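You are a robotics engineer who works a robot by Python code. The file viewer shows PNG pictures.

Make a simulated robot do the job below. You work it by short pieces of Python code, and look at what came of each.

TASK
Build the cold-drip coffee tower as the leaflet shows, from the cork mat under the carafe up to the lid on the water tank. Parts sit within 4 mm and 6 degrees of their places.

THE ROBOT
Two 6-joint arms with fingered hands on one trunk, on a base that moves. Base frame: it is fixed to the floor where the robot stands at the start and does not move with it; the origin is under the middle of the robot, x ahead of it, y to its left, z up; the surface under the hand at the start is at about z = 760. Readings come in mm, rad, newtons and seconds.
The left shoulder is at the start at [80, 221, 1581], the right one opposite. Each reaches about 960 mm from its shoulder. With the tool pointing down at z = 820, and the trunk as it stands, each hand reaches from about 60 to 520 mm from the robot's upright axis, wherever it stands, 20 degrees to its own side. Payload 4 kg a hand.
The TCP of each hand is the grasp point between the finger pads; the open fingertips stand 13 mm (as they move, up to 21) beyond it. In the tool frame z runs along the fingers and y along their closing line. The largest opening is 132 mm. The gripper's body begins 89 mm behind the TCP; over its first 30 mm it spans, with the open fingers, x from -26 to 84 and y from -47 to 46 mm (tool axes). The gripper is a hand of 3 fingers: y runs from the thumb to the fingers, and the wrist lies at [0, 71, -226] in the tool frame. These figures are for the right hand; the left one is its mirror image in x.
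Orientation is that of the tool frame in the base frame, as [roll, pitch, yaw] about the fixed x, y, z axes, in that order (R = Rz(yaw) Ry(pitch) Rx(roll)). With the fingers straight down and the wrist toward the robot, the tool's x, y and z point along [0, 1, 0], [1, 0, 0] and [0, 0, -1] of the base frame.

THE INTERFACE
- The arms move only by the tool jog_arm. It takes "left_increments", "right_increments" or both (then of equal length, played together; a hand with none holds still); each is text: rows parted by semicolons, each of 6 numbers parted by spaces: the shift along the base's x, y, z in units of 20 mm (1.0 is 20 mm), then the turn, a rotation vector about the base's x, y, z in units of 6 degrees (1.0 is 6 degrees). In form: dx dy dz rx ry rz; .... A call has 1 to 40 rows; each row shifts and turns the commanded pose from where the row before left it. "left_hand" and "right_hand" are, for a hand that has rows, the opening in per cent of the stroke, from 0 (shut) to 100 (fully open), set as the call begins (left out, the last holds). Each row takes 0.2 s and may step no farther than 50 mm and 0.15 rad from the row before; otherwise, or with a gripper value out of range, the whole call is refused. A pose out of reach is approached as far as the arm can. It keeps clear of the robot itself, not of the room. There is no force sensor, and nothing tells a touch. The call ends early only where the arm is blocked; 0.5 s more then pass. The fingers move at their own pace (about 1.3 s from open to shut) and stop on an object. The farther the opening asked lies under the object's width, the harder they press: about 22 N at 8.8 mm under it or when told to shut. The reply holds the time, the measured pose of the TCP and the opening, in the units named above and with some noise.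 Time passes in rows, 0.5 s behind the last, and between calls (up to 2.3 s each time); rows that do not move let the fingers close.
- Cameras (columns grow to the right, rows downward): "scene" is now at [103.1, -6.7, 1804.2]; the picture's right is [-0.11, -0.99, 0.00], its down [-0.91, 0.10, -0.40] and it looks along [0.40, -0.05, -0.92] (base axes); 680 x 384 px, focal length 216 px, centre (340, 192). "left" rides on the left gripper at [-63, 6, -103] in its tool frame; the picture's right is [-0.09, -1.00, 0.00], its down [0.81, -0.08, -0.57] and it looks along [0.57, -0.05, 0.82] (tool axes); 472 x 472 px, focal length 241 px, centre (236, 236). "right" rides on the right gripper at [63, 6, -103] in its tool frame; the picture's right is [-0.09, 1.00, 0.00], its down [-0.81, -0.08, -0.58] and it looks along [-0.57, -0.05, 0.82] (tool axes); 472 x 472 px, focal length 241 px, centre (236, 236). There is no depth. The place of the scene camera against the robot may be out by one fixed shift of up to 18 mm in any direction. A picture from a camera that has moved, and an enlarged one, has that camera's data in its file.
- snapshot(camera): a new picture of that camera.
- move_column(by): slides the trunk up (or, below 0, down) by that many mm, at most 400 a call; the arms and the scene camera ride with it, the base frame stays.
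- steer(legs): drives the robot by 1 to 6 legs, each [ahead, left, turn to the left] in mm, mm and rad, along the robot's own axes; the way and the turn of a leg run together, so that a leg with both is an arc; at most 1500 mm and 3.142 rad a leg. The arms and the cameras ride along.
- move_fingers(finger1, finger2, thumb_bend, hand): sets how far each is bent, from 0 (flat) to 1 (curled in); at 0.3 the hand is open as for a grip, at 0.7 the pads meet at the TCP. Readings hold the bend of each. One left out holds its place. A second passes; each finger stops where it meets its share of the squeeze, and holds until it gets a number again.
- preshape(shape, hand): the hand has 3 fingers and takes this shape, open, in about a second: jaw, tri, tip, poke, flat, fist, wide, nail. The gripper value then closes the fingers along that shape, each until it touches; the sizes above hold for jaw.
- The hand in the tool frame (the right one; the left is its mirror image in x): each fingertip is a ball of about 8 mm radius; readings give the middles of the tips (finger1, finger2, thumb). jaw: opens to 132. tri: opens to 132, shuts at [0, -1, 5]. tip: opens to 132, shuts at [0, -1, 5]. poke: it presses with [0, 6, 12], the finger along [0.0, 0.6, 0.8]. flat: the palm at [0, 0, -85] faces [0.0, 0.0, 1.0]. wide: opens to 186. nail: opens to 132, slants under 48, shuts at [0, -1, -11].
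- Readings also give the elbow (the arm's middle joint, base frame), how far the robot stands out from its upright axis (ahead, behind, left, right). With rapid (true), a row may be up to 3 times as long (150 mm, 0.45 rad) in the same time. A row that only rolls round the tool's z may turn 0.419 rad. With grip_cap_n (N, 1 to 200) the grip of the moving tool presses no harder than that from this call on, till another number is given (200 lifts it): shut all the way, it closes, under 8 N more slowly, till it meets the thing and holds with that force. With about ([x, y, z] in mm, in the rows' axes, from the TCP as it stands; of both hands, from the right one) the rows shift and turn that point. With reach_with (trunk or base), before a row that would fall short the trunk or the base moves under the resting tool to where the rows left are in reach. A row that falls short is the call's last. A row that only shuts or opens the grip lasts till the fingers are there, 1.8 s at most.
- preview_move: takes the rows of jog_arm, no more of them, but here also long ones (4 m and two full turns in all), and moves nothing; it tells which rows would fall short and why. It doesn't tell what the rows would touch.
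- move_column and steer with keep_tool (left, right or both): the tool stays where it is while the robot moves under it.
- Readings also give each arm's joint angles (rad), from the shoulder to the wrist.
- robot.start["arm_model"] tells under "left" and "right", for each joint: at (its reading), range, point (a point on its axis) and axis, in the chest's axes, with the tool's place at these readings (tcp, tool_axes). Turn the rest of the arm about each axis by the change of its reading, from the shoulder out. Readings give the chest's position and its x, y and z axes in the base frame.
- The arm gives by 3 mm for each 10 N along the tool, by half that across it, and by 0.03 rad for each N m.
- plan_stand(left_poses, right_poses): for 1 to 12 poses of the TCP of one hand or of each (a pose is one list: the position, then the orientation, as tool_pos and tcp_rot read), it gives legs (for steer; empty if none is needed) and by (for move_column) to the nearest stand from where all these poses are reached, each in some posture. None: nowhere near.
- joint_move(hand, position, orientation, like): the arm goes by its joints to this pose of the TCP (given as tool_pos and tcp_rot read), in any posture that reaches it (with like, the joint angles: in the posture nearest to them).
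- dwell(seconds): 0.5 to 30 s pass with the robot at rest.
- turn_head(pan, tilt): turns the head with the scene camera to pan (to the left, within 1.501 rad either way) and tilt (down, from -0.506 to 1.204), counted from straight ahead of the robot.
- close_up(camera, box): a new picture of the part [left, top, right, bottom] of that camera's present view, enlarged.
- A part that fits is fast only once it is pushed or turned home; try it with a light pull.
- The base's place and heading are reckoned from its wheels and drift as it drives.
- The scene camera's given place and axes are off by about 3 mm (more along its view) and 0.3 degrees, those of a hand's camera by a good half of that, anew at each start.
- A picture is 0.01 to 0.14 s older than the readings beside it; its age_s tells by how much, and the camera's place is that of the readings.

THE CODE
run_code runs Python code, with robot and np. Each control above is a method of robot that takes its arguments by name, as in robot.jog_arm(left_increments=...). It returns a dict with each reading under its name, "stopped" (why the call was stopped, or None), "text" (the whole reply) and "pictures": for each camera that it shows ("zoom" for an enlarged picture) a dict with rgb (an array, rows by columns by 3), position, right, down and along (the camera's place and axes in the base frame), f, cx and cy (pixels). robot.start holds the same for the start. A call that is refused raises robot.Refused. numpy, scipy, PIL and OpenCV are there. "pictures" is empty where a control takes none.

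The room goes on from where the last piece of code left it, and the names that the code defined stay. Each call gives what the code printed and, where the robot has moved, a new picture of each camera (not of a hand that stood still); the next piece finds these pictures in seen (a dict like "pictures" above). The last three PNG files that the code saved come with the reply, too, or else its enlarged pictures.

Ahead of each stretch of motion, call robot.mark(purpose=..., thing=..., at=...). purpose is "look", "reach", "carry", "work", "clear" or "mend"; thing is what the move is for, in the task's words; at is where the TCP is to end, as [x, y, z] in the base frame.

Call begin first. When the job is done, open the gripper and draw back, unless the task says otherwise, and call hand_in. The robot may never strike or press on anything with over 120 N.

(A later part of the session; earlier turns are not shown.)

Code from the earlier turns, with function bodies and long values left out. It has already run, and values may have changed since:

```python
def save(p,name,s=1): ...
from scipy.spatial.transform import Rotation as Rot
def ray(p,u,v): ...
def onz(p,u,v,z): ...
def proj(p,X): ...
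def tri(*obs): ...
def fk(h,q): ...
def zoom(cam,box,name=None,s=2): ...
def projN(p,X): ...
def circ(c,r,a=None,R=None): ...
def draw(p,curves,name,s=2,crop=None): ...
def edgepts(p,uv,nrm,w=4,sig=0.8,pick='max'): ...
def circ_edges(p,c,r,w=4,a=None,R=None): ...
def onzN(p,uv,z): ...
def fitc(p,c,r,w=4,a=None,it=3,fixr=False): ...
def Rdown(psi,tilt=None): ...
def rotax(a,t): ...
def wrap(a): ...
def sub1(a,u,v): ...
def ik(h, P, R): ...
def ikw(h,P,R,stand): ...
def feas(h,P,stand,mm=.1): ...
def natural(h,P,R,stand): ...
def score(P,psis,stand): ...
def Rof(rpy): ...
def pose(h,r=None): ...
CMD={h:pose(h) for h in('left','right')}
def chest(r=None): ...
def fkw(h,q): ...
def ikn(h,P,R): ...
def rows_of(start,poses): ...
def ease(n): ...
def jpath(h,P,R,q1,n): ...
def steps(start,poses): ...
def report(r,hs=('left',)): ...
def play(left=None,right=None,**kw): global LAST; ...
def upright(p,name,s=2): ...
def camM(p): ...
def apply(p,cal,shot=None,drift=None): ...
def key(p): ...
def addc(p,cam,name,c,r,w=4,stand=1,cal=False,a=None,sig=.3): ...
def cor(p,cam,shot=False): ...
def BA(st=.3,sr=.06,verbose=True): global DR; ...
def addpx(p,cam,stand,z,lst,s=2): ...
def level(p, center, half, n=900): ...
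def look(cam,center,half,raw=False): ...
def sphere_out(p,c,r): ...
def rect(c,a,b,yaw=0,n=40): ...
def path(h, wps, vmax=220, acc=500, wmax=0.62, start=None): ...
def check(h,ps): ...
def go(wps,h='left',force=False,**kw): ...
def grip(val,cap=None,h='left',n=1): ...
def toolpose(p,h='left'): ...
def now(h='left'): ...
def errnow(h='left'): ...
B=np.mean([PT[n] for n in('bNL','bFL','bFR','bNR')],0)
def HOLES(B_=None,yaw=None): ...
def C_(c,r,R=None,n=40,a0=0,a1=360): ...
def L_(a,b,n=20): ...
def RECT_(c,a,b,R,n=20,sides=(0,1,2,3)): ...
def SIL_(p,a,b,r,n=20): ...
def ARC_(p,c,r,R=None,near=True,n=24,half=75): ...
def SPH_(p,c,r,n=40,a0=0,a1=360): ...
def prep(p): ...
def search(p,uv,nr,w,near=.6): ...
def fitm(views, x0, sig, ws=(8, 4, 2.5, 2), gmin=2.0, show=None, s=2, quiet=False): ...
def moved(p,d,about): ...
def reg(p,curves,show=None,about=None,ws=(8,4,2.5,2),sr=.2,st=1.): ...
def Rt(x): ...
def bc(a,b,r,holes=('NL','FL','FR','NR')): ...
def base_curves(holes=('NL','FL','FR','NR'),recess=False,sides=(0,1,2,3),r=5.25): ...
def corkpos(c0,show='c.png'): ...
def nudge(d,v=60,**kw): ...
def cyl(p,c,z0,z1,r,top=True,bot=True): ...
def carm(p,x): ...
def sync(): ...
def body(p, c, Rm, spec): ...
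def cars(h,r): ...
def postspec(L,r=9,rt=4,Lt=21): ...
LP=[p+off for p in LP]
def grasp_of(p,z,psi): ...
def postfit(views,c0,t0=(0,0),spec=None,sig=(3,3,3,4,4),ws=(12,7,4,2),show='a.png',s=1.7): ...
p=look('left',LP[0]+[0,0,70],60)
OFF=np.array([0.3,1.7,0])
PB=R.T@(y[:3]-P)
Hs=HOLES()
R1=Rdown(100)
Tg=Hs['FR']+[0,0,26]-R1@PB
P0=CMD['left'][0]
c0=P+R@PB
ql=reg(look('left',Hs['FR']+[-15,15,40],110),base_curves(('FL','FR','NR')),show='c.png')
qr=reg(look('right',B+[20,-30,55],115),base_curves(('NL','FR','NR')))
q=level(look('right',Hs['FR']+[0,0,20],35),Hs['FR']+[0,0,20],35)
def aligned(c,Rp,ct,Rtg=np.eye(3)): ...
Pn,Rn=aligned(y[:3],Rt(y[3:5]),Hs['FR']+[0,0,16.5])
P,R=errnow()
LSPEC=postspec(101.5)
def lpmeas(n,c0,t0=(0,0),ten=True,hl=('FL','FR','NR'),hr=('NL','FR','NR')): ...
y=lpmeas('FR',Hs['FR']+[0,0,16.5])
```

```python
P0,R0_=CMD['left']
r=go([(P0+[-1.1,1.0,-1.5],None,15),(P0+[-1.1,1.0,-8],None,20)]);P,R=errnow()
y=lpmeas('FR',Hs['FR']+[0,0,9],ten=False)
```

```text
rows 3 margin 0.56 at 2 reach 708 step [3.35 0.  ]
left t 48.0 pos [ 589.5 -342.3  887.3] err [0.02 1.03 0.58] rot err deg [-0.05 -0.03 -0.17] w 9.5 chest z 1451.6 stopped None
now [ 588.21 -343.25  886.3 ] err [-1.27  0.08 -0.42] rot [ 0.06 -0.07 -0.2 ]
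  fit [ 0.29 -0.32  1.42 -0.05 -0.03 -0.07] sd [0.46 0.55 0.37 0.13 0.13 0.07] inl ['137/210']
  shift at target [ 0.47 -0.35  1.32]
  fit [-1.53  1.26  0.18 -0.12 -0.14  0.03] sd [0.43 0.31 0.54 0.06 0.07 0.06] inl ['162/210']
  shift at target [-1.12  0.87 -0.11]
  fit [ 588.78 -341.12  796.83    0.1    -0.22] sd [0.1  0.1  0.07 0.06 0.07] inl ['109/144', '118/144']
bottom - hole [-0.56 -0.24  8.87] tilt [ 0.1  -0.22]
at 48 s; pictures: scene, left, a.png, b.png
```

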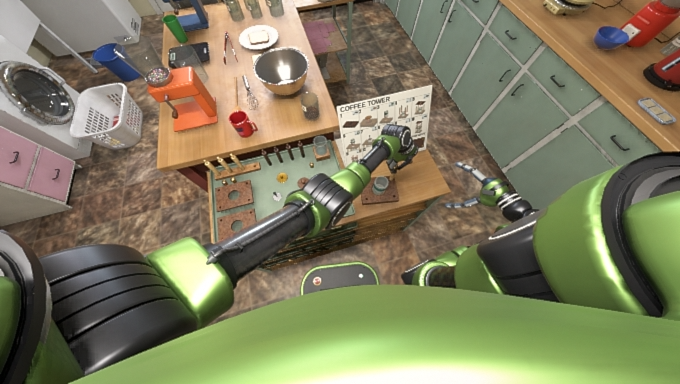

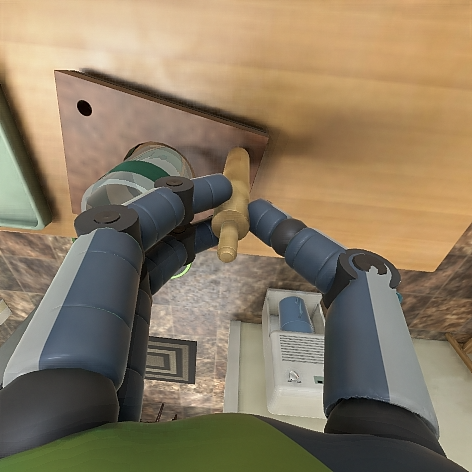

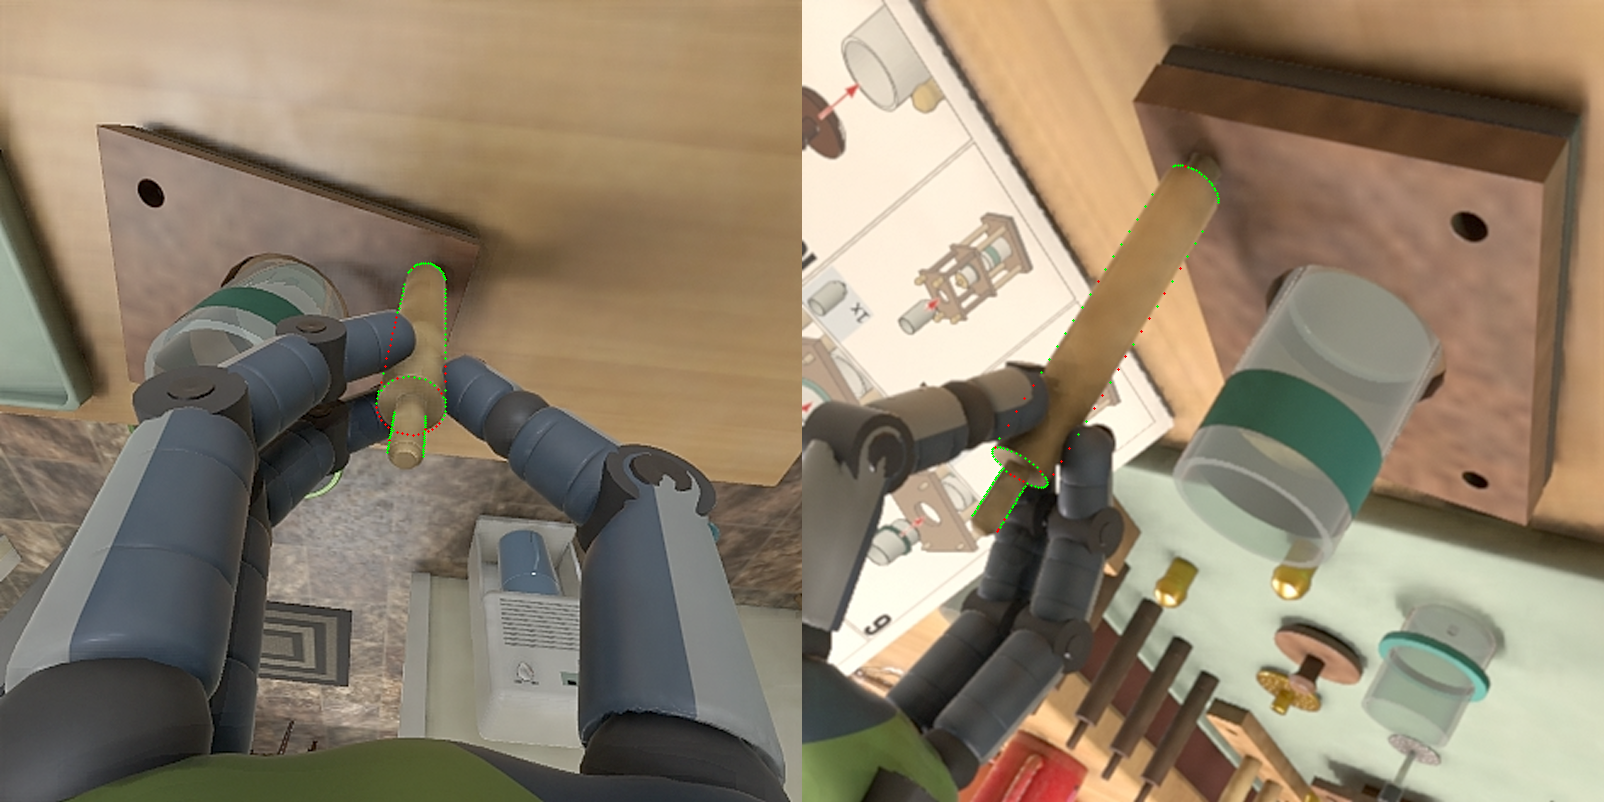

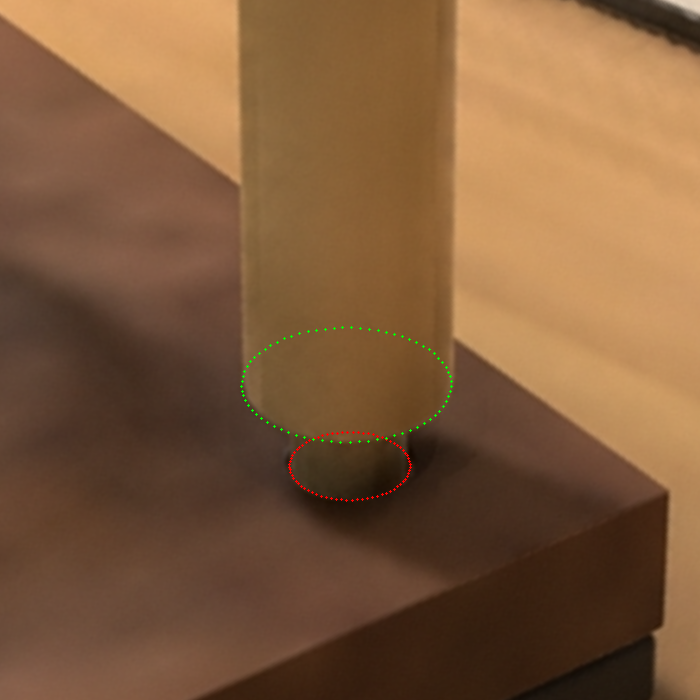

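```python
robot.mark(purpose='work',thing='light post',at=(CMD['left'][0]-[0,0,9]).tolist())
r=nudge([0.3,0,-13],25);P,R=errnow()
y=lpmeas('FR',Hs['FR']+[0,0,0.5],ten=False);print('tool',R.T@(y[:3]-P),r['left_fingertips'])
```

```text
rows 3 margin 0.45 at 2 reach 714 step [4.75 0.  ]
left t 49.0 pos [ 591.2 -344.   878. ] err [ 1.42 -0.67  4.28] rot err deg [-0.08 -0.15 -0.17] w 10.1 chest z 1452.9 stopped None
now [ 591.12 -344.67  878.26] err [ 1.34 -1.34  4.54] rot [-0.07 -0.12 -0.12]
  fit [-0.2   0.69  0.34  0.03  0.06 -0.11] sd [0.44 0.53 0.38 0.13 0.12 0.08] inl ['132/210']
  shift at target [-0.32  0.98  0.48]
  fit [-1.64  0.03  0.34 -0.14 -0.1  -0.06] sd [0.43 0.31 0.61 0.06 0.07 0.06] inl ['145/210']
  shift at target [-0.89 -0.67 -0.16]
  fit [ 589.37 -340.6   788.7     0.57    0.87] sd [0.11 0.12 0.08 0.07 0.07] inl ['101/144', '102/144']
bottom - hole [0.03 0.28 0.74] tilt [0.57 0.87]
tool [ 0.99  0.29 89.67] [[-12.8, 9.8, 5.9], [12.1, 8.8, 3.6], [-0.3, -13.2, 3.2]]
at 49 s; pictures: scene, left, a.png, b.png
```

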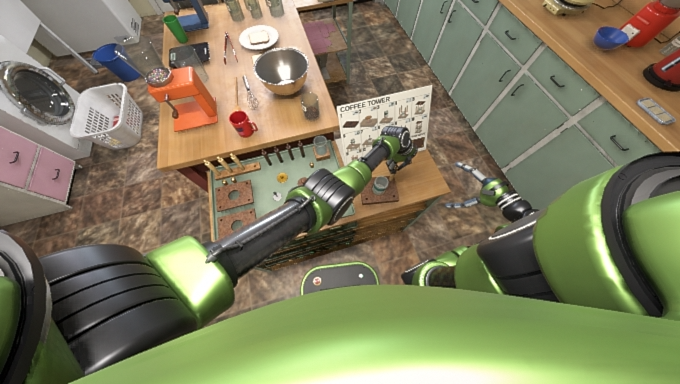

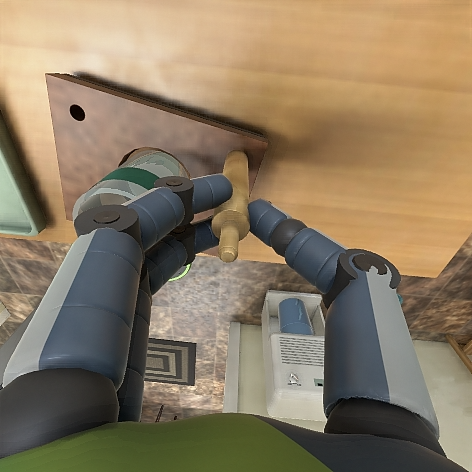

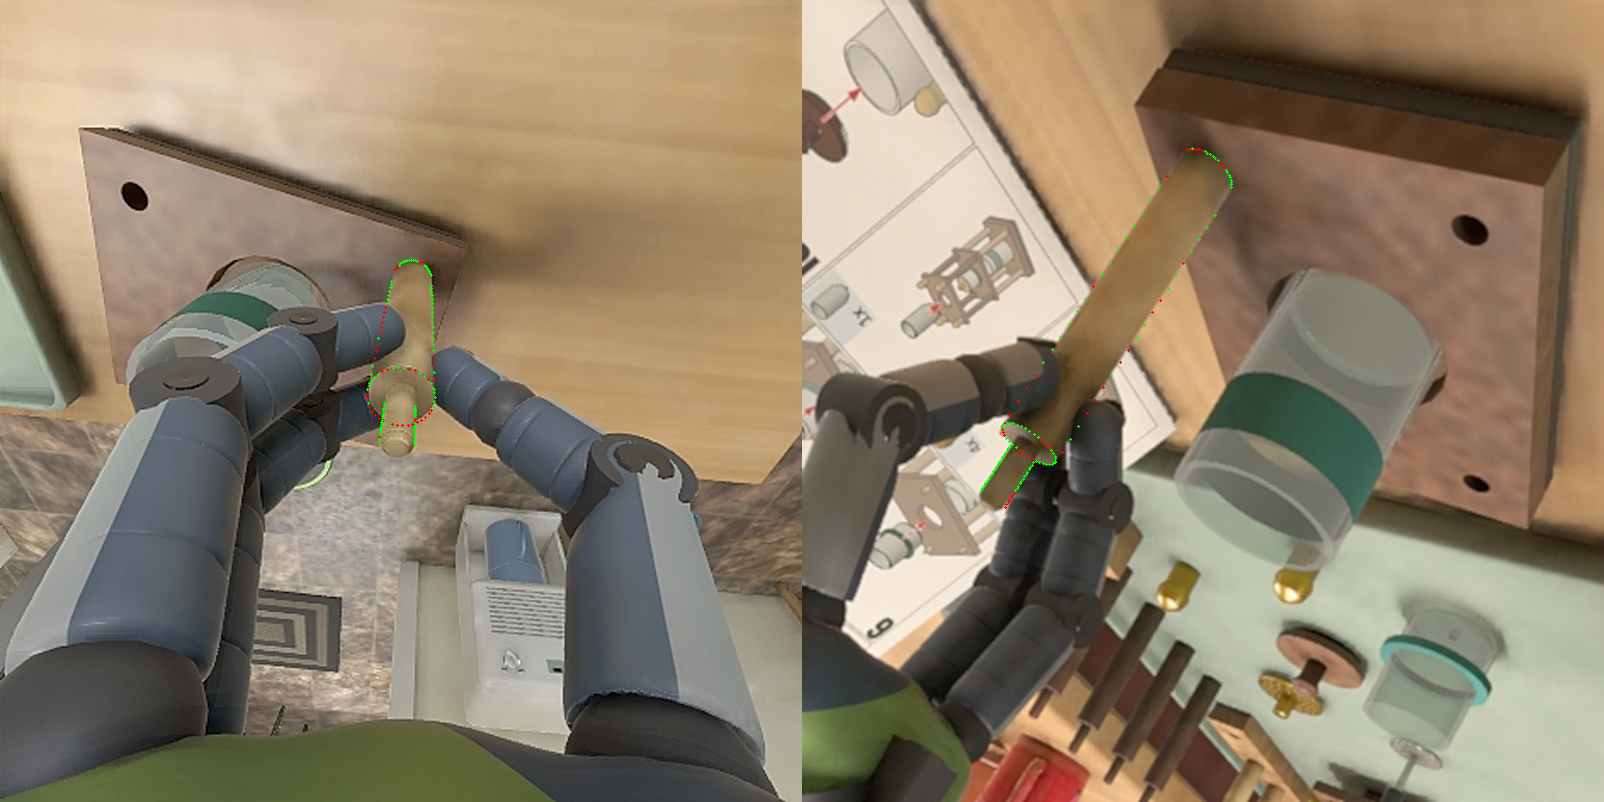

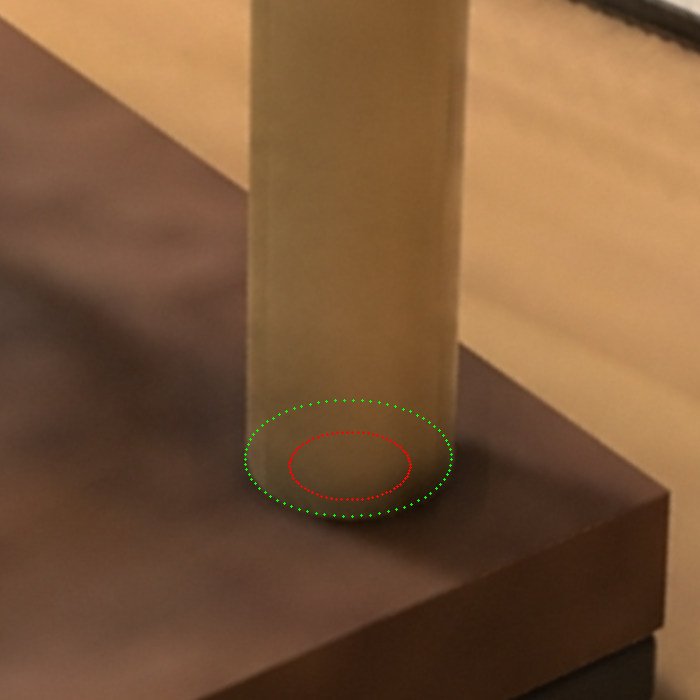

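```python
AX=R.T@Rt([-2.6,-.6])  # unused placeholder
def release(val,up,thing,relax=2.0):
    P0,R0_=CMD['left'];robot.mark(purpose='clear',thing=thing,at=(P0+[0,0,up]).tolist())
    ps=[(P0+[0,0,relax],R0_),(P0+[0,0,relax],R0_)]
    return ps
def fetch(pre,p,z,psi,thing,val=31,via=None,hi=950):
    G=grasp_of(p,z,psi);P0,R0_=pre[-1]
    wps=[([P0[0],P0[1],max(hi,P0[2]+50)],None,160,12)]+(via or [])+[([G[0],G[1],hi],Rdown(psi),None,18),(G,None,90)]
    play(left=pre,left_hand=val)
    ps=path('left',wps)
    if not check('left',ps): raise RuntimeError('path')
    robot.mark(purpose='reach',thing=thing,at=G.tolist())
    r=play(left=ps);assert not r['stopped'];return r
def inhand(p,spec,zg,fix=True,show='a.png'):
    P,R=errnow();pic=look('left',p+[0,0,zg-18],60)
    y=postfit([pic],p,spec=spec,sig=(3,3,1,.3,.3),ws=(14,8,4,2),show=show);t=R.T@(y[:3]+[0,0,zg]-P);print('in tool',t);return y,t
r=fetch(release(31,60,'light post'),LP[1],876.5,155,'light post',via=[([640,100,955],Rdown(130),None,120)])
y,t=inhand(LP[1],LSPEC,88)
qr=reg(look('right',B+[0,0,55],115),base_curves(('NL','NR')));qs=reg(look('scene',B+[0,0,55],110),base_curves(('NL','FL','NR')),st=1.5,sr=.15)
y1=postfit([qr,qs],Hs['FR'],ws=(6,4,2.5,2),show='b.png');print(y1[:3]-Hs['FR'])
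```

```text
left t 49.9 pos [ 591.2 -344.   875.1] err [ 1.42 -0.67 -0.62] rot err deg [-0.01  0.09 -0.17] w 28.9 chest z 1451.9 stopped None
rows 24 margin 0.5 at 5 reach 708 step [43.36  0.07]
left t 55.5 pos [724.1 342.  878.1] err [-3.17  3.79  1.6 ] rot err deg [0.14 0.29 0.01] w 40.8 chest z 1452.8 stopped None
now [724.26 340.74 877.7 ] err [-3.01  2.54  1.2 ] rot [ 0.2   0.28 -0.05]
  fit [725.18 339.36 782.86   0.13  -0.03] sd [0.08 0.12 0.31 0.08 0.05] inl ['122/144']
in tool [ 0.88 -1.46  6.82]
  fit [-1.26  1.17  0.21 -0.08  0.01 -0.14] sd [0.41 0.3  0.6  0.06 0.07 0.05] inl ['142/180']
  shift at target [-0.54  0.5  -0.26]
  fit [-0.42  0.31  0.88  0.01 -0.   -0.04] sd [1.07 1.17 0.91 0.07 0.07 0.05] inl ['197/210']
  shift at target [-0.51  0.19  0.88]
  fit [ 589.18 -340.91  788.46    0.04   -0.15] sd [0.11 0.11 0.07 0.07 0.07] inl ['119/144', '110/144']
[-0.16 -0.04  0.5 ]
at 55 s; pictures: scene, left, a.png, b.png
```

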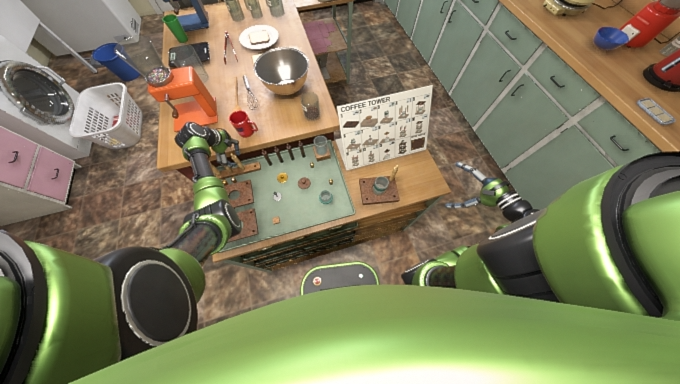

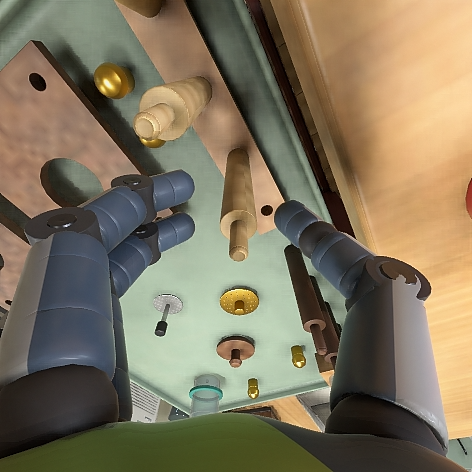

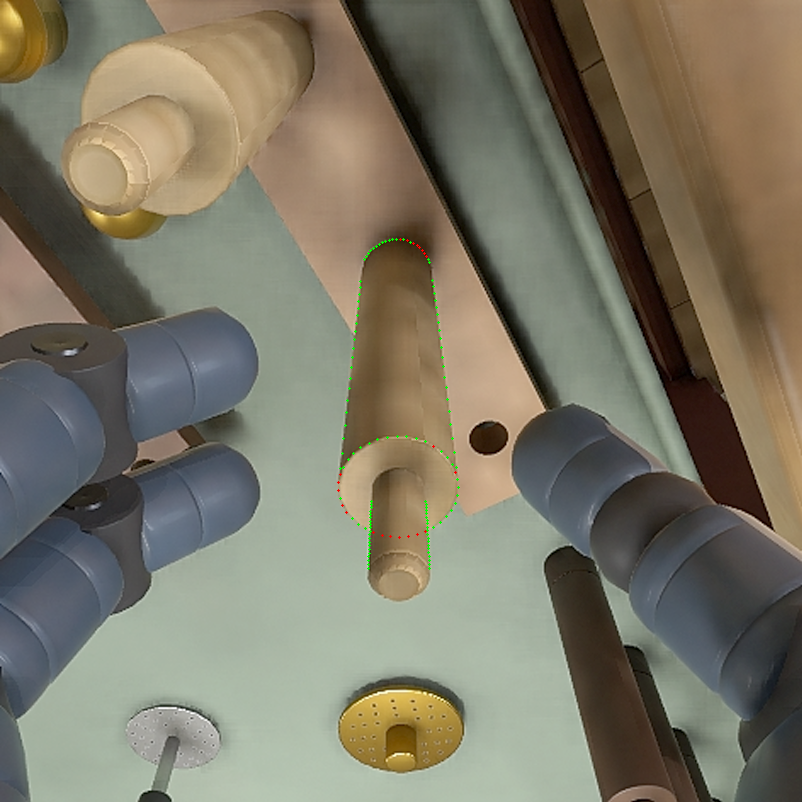

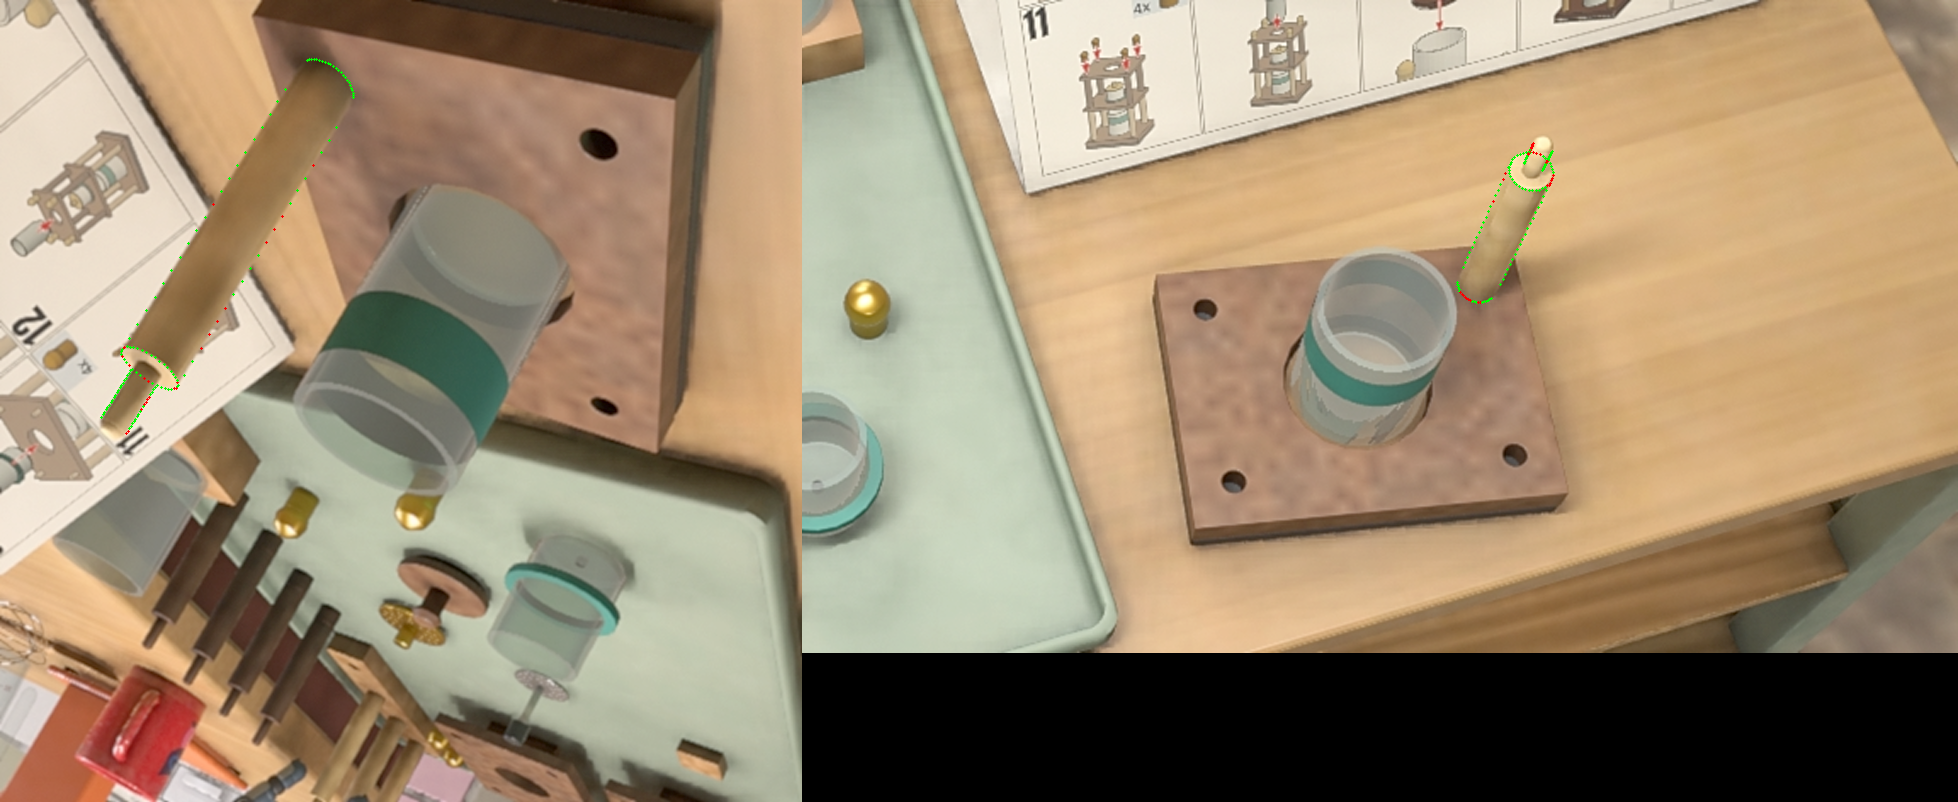

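```python
def centre(t,zt,tol=1.2):
    P,R=now();d=R@(t-np.r_[OFF[:2],zt])
    if np.linalg.norm(d[:2])>tol or abs(d[2])>2: nudge(d,30)
centre(t,5.5)
r=grip(0,cap=20);P,R=errnow()
pic=look('left',LP[1]+[0,0,70],60);y=postfit([pic],y[:3],sig=(3,3,.3,3,3));print('in tool',R.T@(y[:3]-P),R.T@(y[:3]+Rt(y[3:5])@[0,0,88]-P))
RPT=Rdown(100).T@Rt([-2.6,-.5]);PB=np.array([0.1,-1.7,91.])
def carry_post(n,psi,via,hov=21,thing='light post',lift=22,hi=985,tgt=None):
    H_=Hs[n] if tgt is None else tgt;R1=Rdown(psi);ax=R1@RPT@[0,0,1];R1=Rot.align_vectors([[0,0,1]],[ax])[0].as_matrix()@R1
    Tg=H_+[0,0,hov]-R1@PB;P0=CMD['left'][0]
    robot.mark(purpose='carry',thing=thing,at=(Tg-[0,0,hov]).tolist())
    r=go([(P0+[0,0,lift],None,50),(P0+[0,0,lift+23],None,150,15)]+via+[([Tg[0],Tg[1]+12,hi],R1,None,30),(Tg+[0,0,20],None,None,10),(Tg,None,80)])
    P,R=errnow();return P+R@PB,R
c0,R=carry_post('NR',100,[([640,230,985],Rdown(140),None,70),([515,-150,985],Rdown(108),None,80)])
y=lpmeas('NR',c0,hl=('FL','NR'),hr=('NL','NR'));P,R=now();print('tool',R.T@(y[:3]-P))
```

```text
rows 1 margin 0.82 at 0 reach 665 step [3.47 0.  ]
left t 56.7 pos [727.9 338.6 877.8] err [-1.98  2.24  2.64] rot err deg [0.08 0.31 0.12] w 40.8 chest z 1452.8 stopped None
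left t 58.5 pos [727.3 338.7 877. ] err [-2.58  2.34  1.84] rot err deg [-0.02  0.36  0.12] w 9.6 chest z 1452.8 stopped None
tips [[-12.1, 9.9, 4.7], [11.3, 14.4, 5.2], [-0.5, -10.2, 3.0]] [0.69, 0.66, 0.68]
now [728.21 338.39 876.54] err [-1.67  2.03  1.38] rot [0.2  0.38 0.08]
  fit [725.83 338.75 783.31   0.39  -2.41] sd [0.08 0.1  0.23 0.07 0.05] inl ['118/144']
in tool [ 0.7   1.61 93.25] [2.78 5.38 5.35]
rows 24 margin 0.37 at 19 reach 661 step [43.23  0.08]
left t 64.6 pos [ 507.1 -343.1  901.2] err [ 1.16 -0.76  1.26] rot err deg [ 0.3   0.07 -0.23] w 9.3 chest z 1452.7 stopped None
now [ 506.05 -343.23  900.2 ] err [ 0.1  -0.89  0.25] rot [ 0.27  0.07 -0.15]
  fit [ 0.19 -0.38  1.05  0.05 -0.09 -0.13] sd [0.62 0.6  0.38 0.14 0.15 0.11] inl ['89/180']
  shift at target [ 0.64 -0.17  1.06]
  fit [-0.82  0.43 -0.61 -0.2   0.04 -0.2 ] sd [0.45 0.34 0.65 0.07 0.08 0.06] inl ['137/180']
  shift at target [ 0.13 -0.89 -1.85]
  fit [ 503.67 -339.89  810.28   -0.86   -0.03] sd [0.07 0.09 0.07 0.05 0.05] inl ['137/184', '131/184']
bottom - hole [-1.68  0.01 22.32] tilt [-0.86 -0.03]
tool [ 1.68 -0.89 89.99]
at 65 s; pictures: scene, left, a.png, b.png
```

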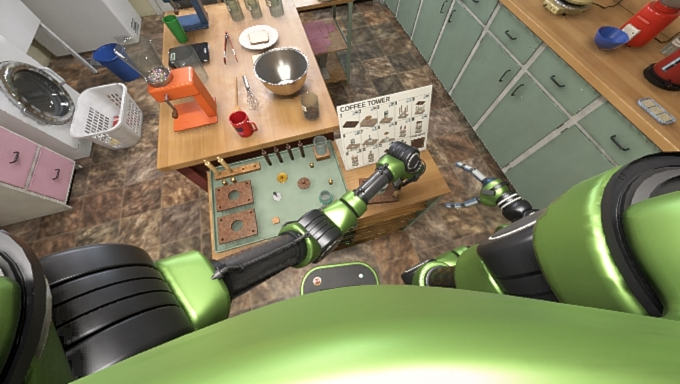

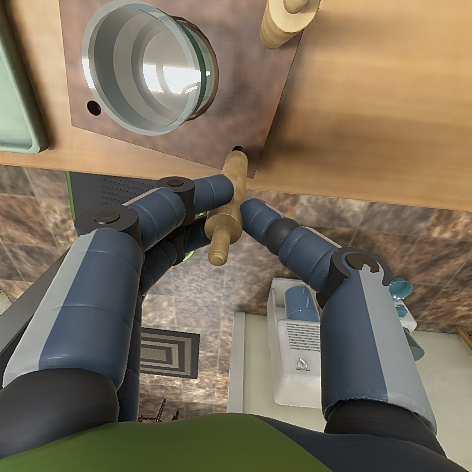

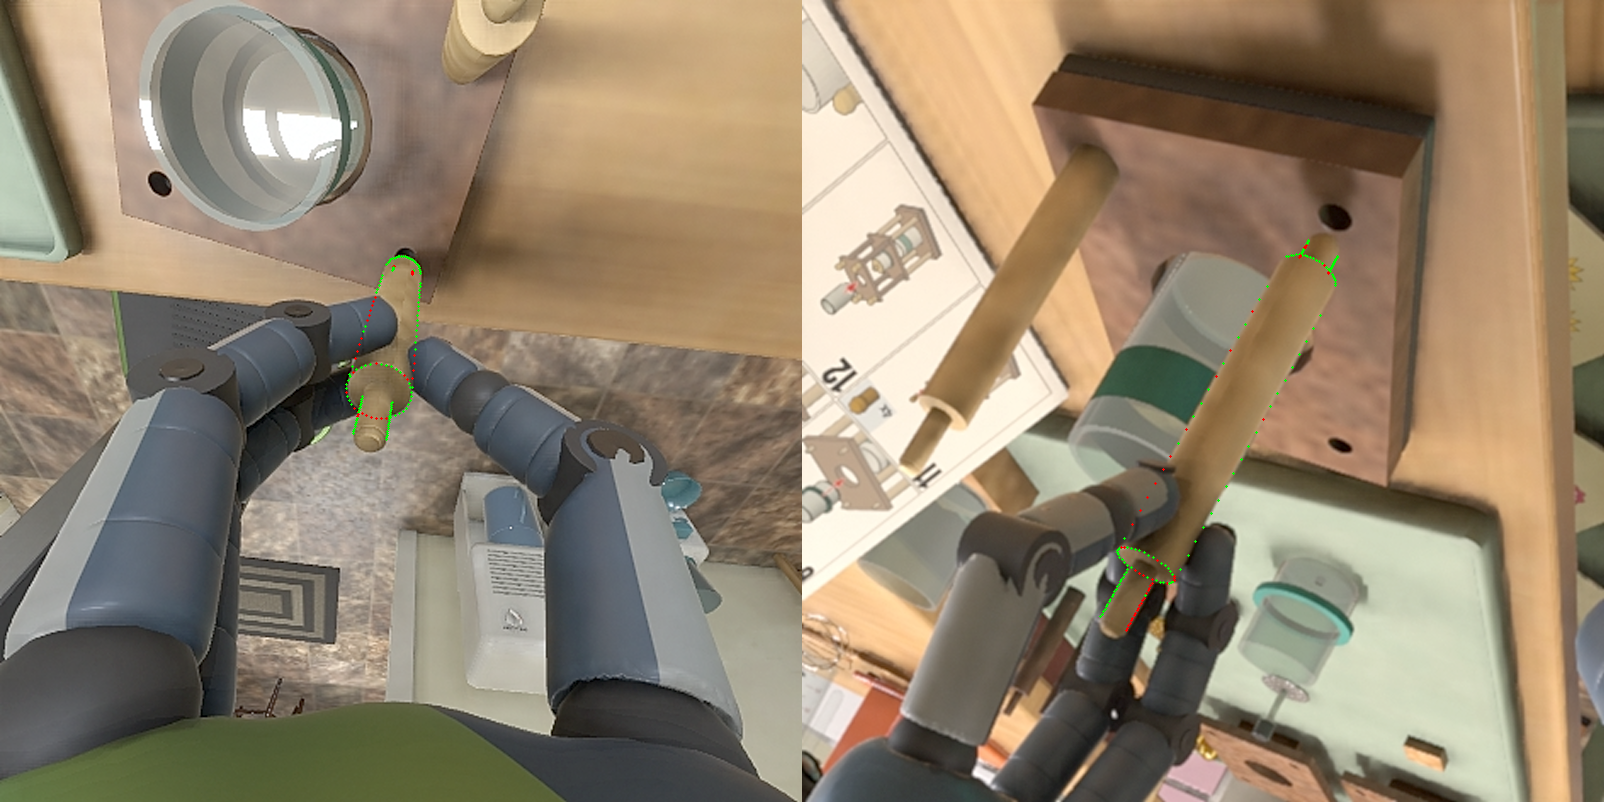

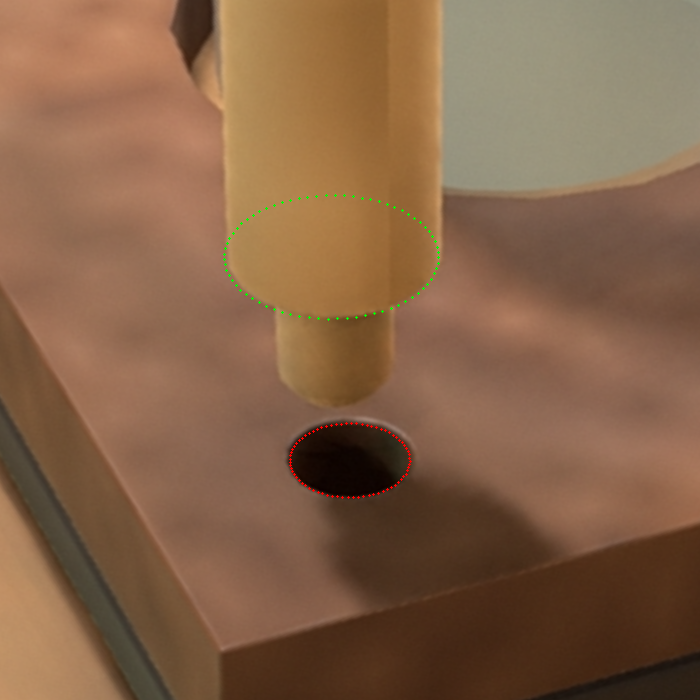

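```python
Pn,Rn=aligned(y[:3],Rt(y[3:5]),Hs['NR']+[0,0,15])
r=go([(Pn,Rn,30)]);P,R=errnow()
y=lpmeas('NR',Hs['NR']+[0,0,15],hl=('NL',),hr=('NL',))
```

```text
rows 2 margin 0.44 at 0 reach 660 step [3.85 0.01]
left t 65.4 pos [ 508.1 -343.2  892.8] err [0.44 0.49 0.23] rot err deg [ 0.03  0.03 -0.23] w 9.3 chest z 1452.7 stopped None
now [ 509.63 -344.15  893.53] err [ 1.97 -0.46  0.97] rot [ 0.   -0.   -0.16]
  fit [-0.33 -0.01  0.18  0.    0.02  0.09] sd [0.61 0.58 0.37 0.14 0.15 0.1 ] inl ['100/150']
  shift at target [-0.47 -0.03  0.19]
  fit [-0.41  0.44 -0.6  -0.2   0.05 -0.16] sd [0.51 0.36 0.69 0.07 0.08 0.07] inl ['107/150']
  shift at target [ 0.28 -0.77 -1.87]
  fit [ 506.32 -339.85  802.76   -0.3    -0.01] sd [0.07 0.09 0.07 0.05 0.05] inl ['135/184', '126/184']
bottom - hole [ 0.97  0.05 14.8 ] tilt [-0.3  -0.01]
at 65 s; pictures: scene, left, a.png, b.png
```

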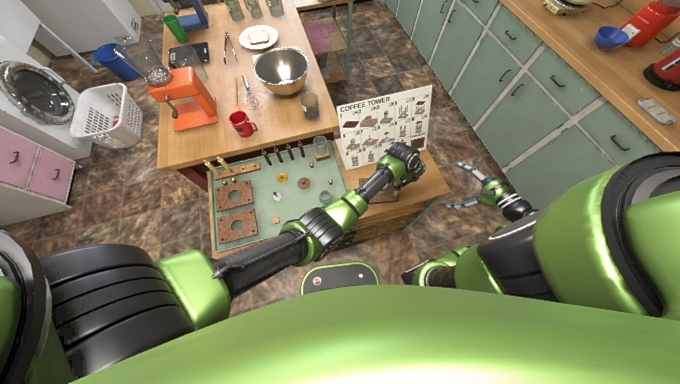

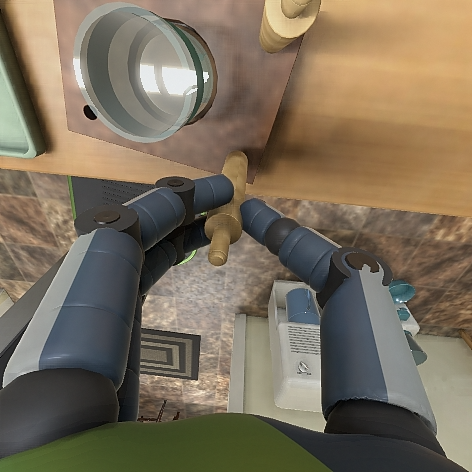

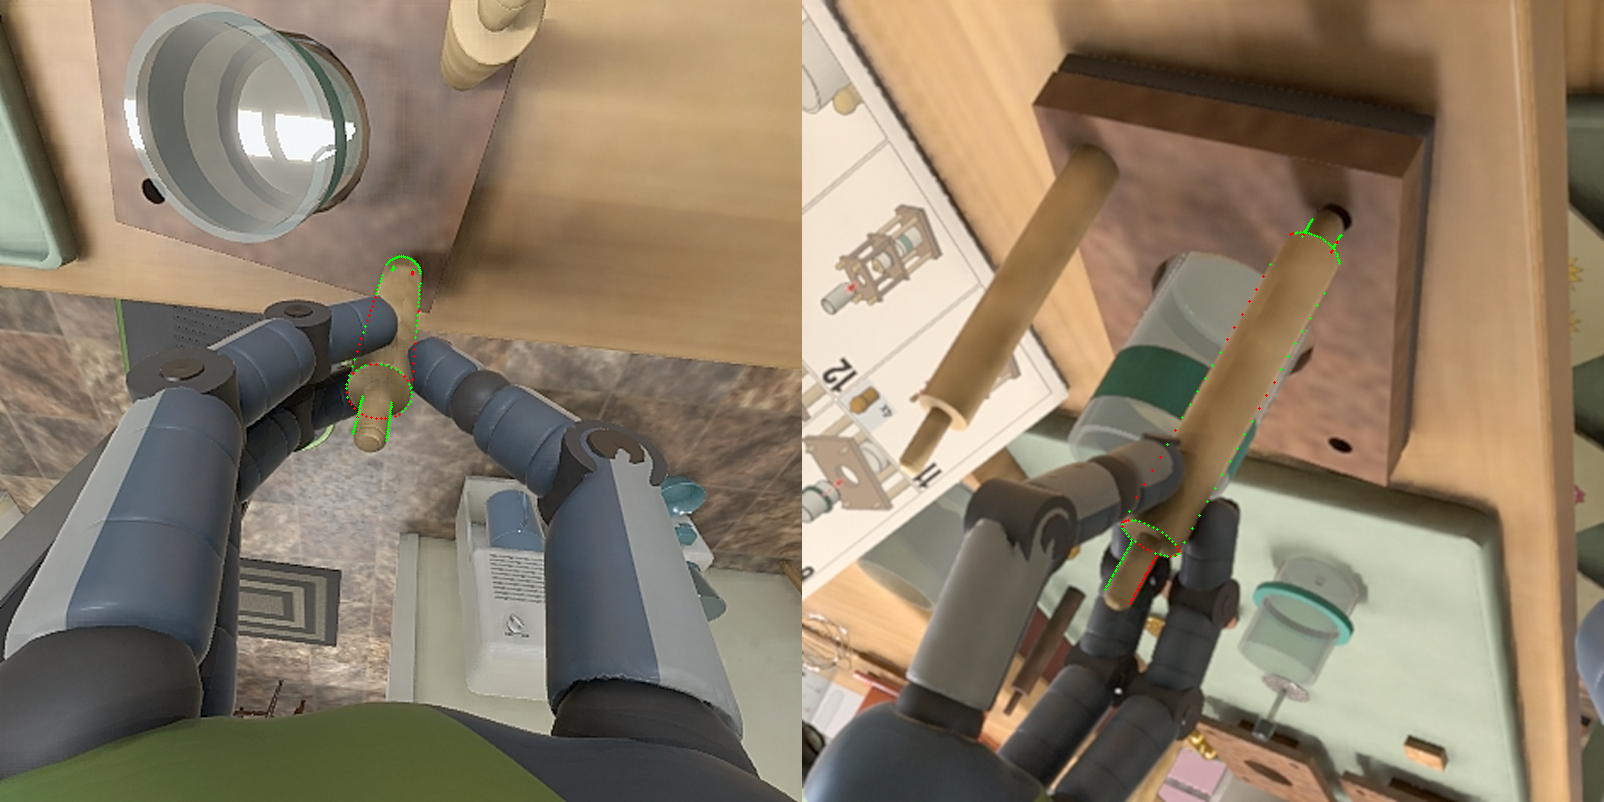

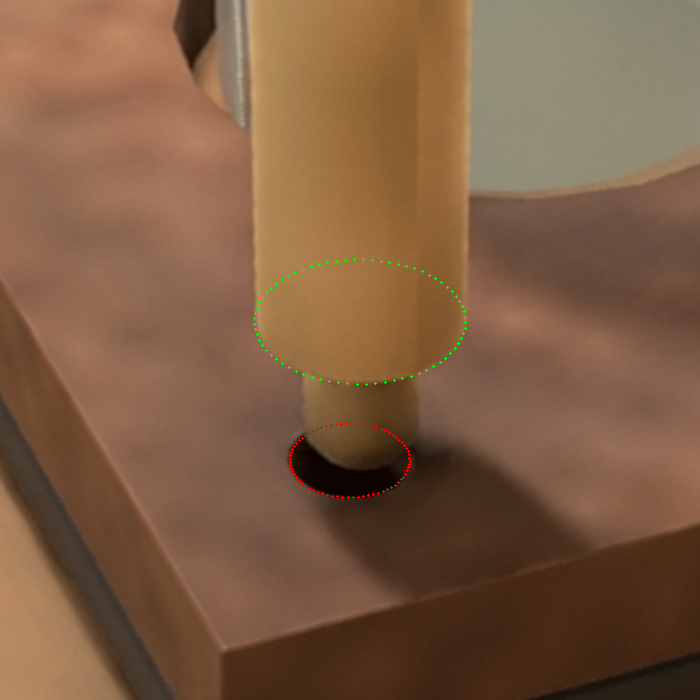

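```python
def insert(y,H_,over=2.5,thing='light post',k=.8):
    P0,R0_=CMD['left'];d=(H_-y[:3]);l=np.r_[d[:2]*k,0]
    robot.mark(purpose='work',thing=thing,at=(P0+d).tolist())
    r=go([(P0+l+[0,0,-1],None,12),(P0+l+[0,0,-6],None,18),(P0+l+[0,0,d[2]-over],None,28)]);return errnow()
P,R=insert(y,Hs['NR'])
y=lpmeas('NR',Hs['NR']+[0,0,.5],ten=False,hl=('NL',),hr=('NL',));print('tool',R.T@(y[:3]-P))
```

```text
rows 5 margin 0.45 at 0 reach 668 step [4.66 0.  ]
left t 66.6 pos [ 507.3 -344.5  879.3] err [ 0.42 -0.77  4.04] rot err deg [-0.05 -0.16 -0.05] w 9.1 chest z 1452.9 stopped None
now [ 509.24 -344.78  879.09] err [ 2.36 -1.04  3.82] rot [-0.11 -0.06 -0.14]
  fit [-0.87 -0.38  0.44 -0.06  0.07 -0.05] sd [0.59 0.56 0.37 0.14 0.15 0.11] inl ['93/150']
  shift at target [-1.06 -0.58  0.4 ]
  fit [-0.49  0.46 -0.33 -0.24  0.07 -0.18] sd [0.51 0.36 0.69 0.07 0.08 0.07] inl ['106/150']
  shift at target [ 0.23 -0.95 -1.87]
  fit [ 504.93 -339.48  788.75    0.79    0.25] sd [0.11 0.12 0.09 0.07 0.07] inl ['115/144', '86/144']
bottom - hole [-0.41  0.42  0.78] tilt [0.79 0.25]
tool [ 3.54  0.62 90.53]
at 67 s; pictures: scene, left, a.png, b.png
```

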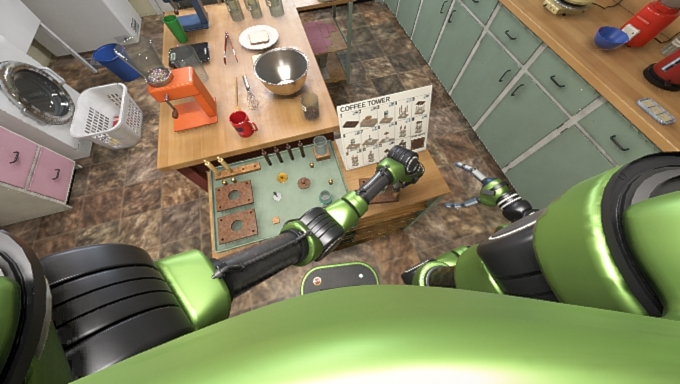

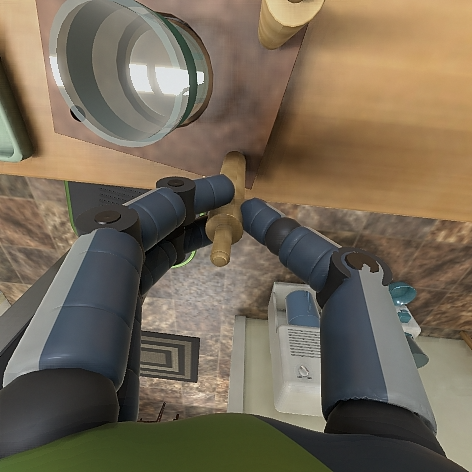

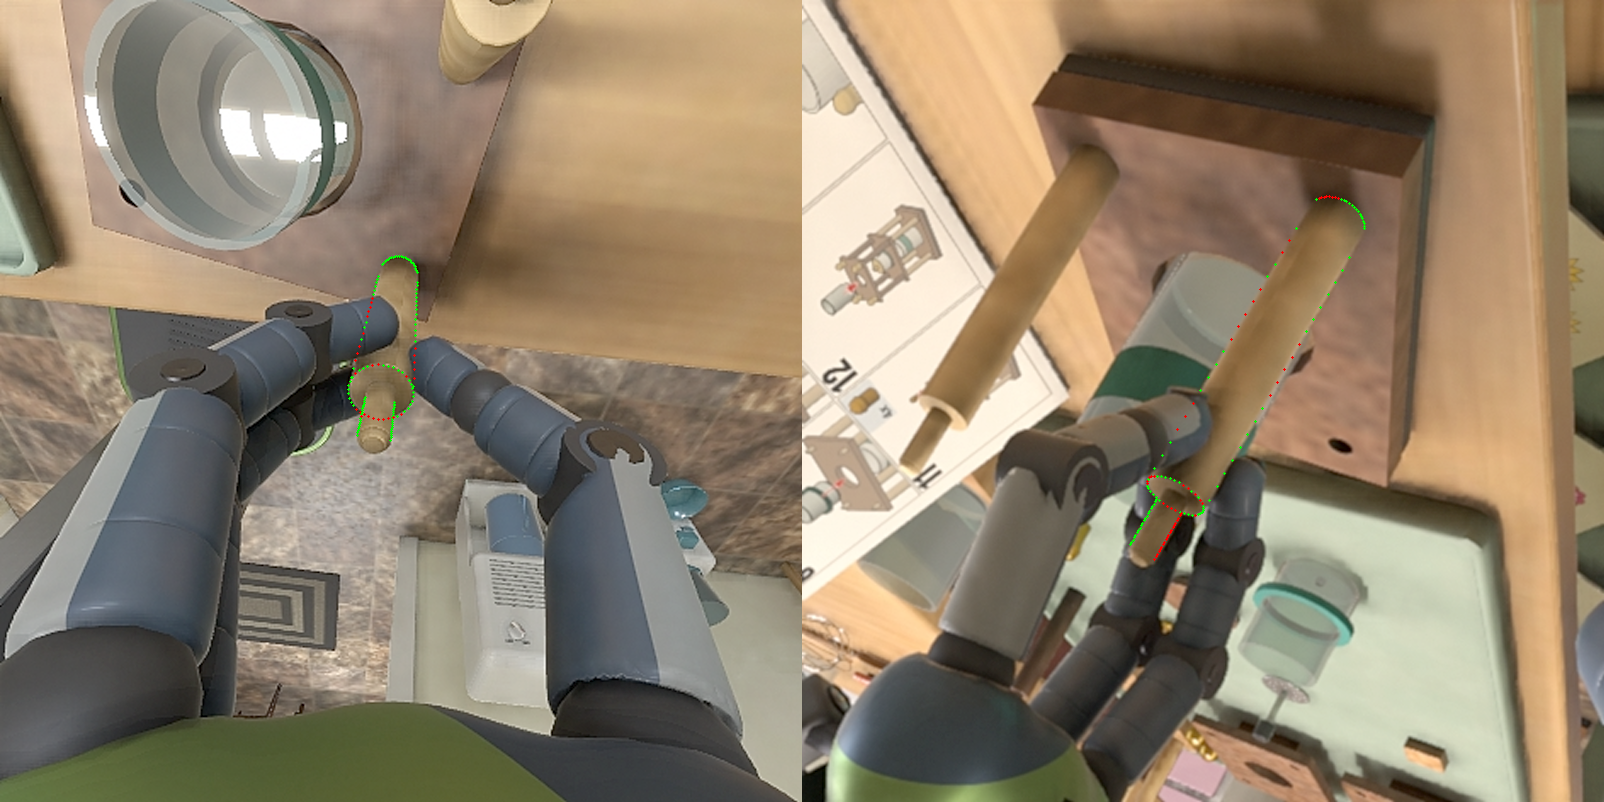

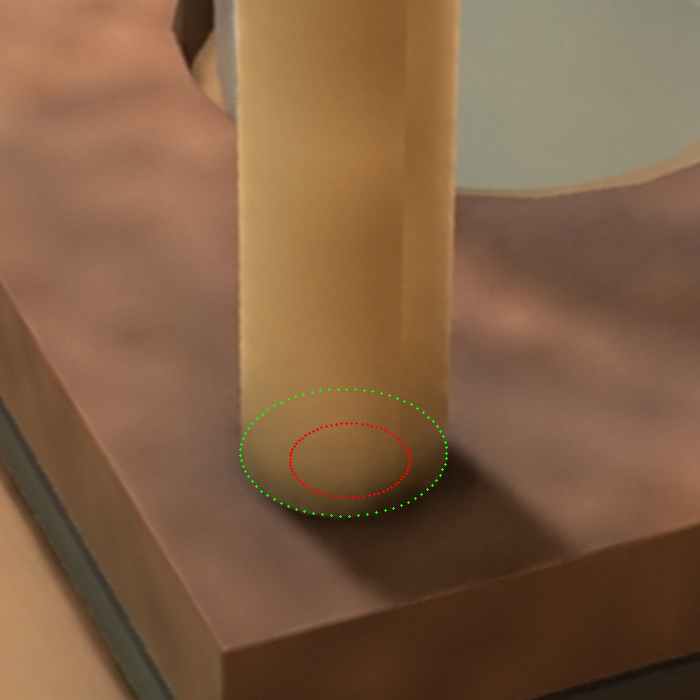

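```python
r=fetch(release(31,60,'light post'),LP[2]+[1.5,-1.5,0],875.5,160,'light post',via=[([620,100,955],Rdown(130),None,120)])
y,t=inhand(LP[2],LSPEC,88)
qr=reg(look('right',B+[0,0,55],115),base_curves(('NL',)));qs=reg(look('scene',B+[0,0,55],110),base_curves(('NL','FL')),st=1.5,sr=.15)
y1=postfit([qr,qs],Hs['NR'],ws=(6,4,2.5,2),show='b.png');print(y1[:3]-Hs['NR'])
```

```text
left t 67.6 pos [ 507.5 -344.1  877.7] err [ 0.62 -0.37  0.44] rot err deg [ 0.04 -0.03 -0.23] w 34.6 chest z 1452.7 stopped None
rows 26 margin 0.38 at 3 reach 672 step [42.6   0.07]
left t 73.8 pos [719.7 391.5 875.4] err [ 0.49  0.65 -0.1 ] rot err deg [-0.1   0.06 -0.29] w 42.5 chest z 1452.3 stopped None
now [719.92 391.17 875.9 ] err [0.71 0.32 0.4 ] rot [ 0.02  0.09 -0.29]
  fit [715.06 393.64 782.87   0.17  -0.04] sd [0.08 0.12 0.33 0.08 0.05] inl ['122/144']
in tool [-0.64  5.4   5.04]
  fit [-1.38  0.36 -0.19 -0.16 -0.04 -0.1 ] sd [0.46 0.31 0.62 0.06 0.07 0.06] inl ['114/150']
  shift at target [-0.66 -0.53 -0.98]
  fit [-0.36  0.21  0.59  0.01 -0.01 -0.02] sd [1.07 1.18 0.99 0.07 0.07 0.06] inl ['166/180']
  shift at target [-0.36  0.14  0.61]
  fit [ 504.95 -339.34  788.44   -0.02   -0.03] sd [0.09 0.11 0.07 0.07 0.06] inl ['103/144', '117/144']
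[-0.39  0.56  0.48]
at 74 s; pictures: scene, left, a.png, b.png
```

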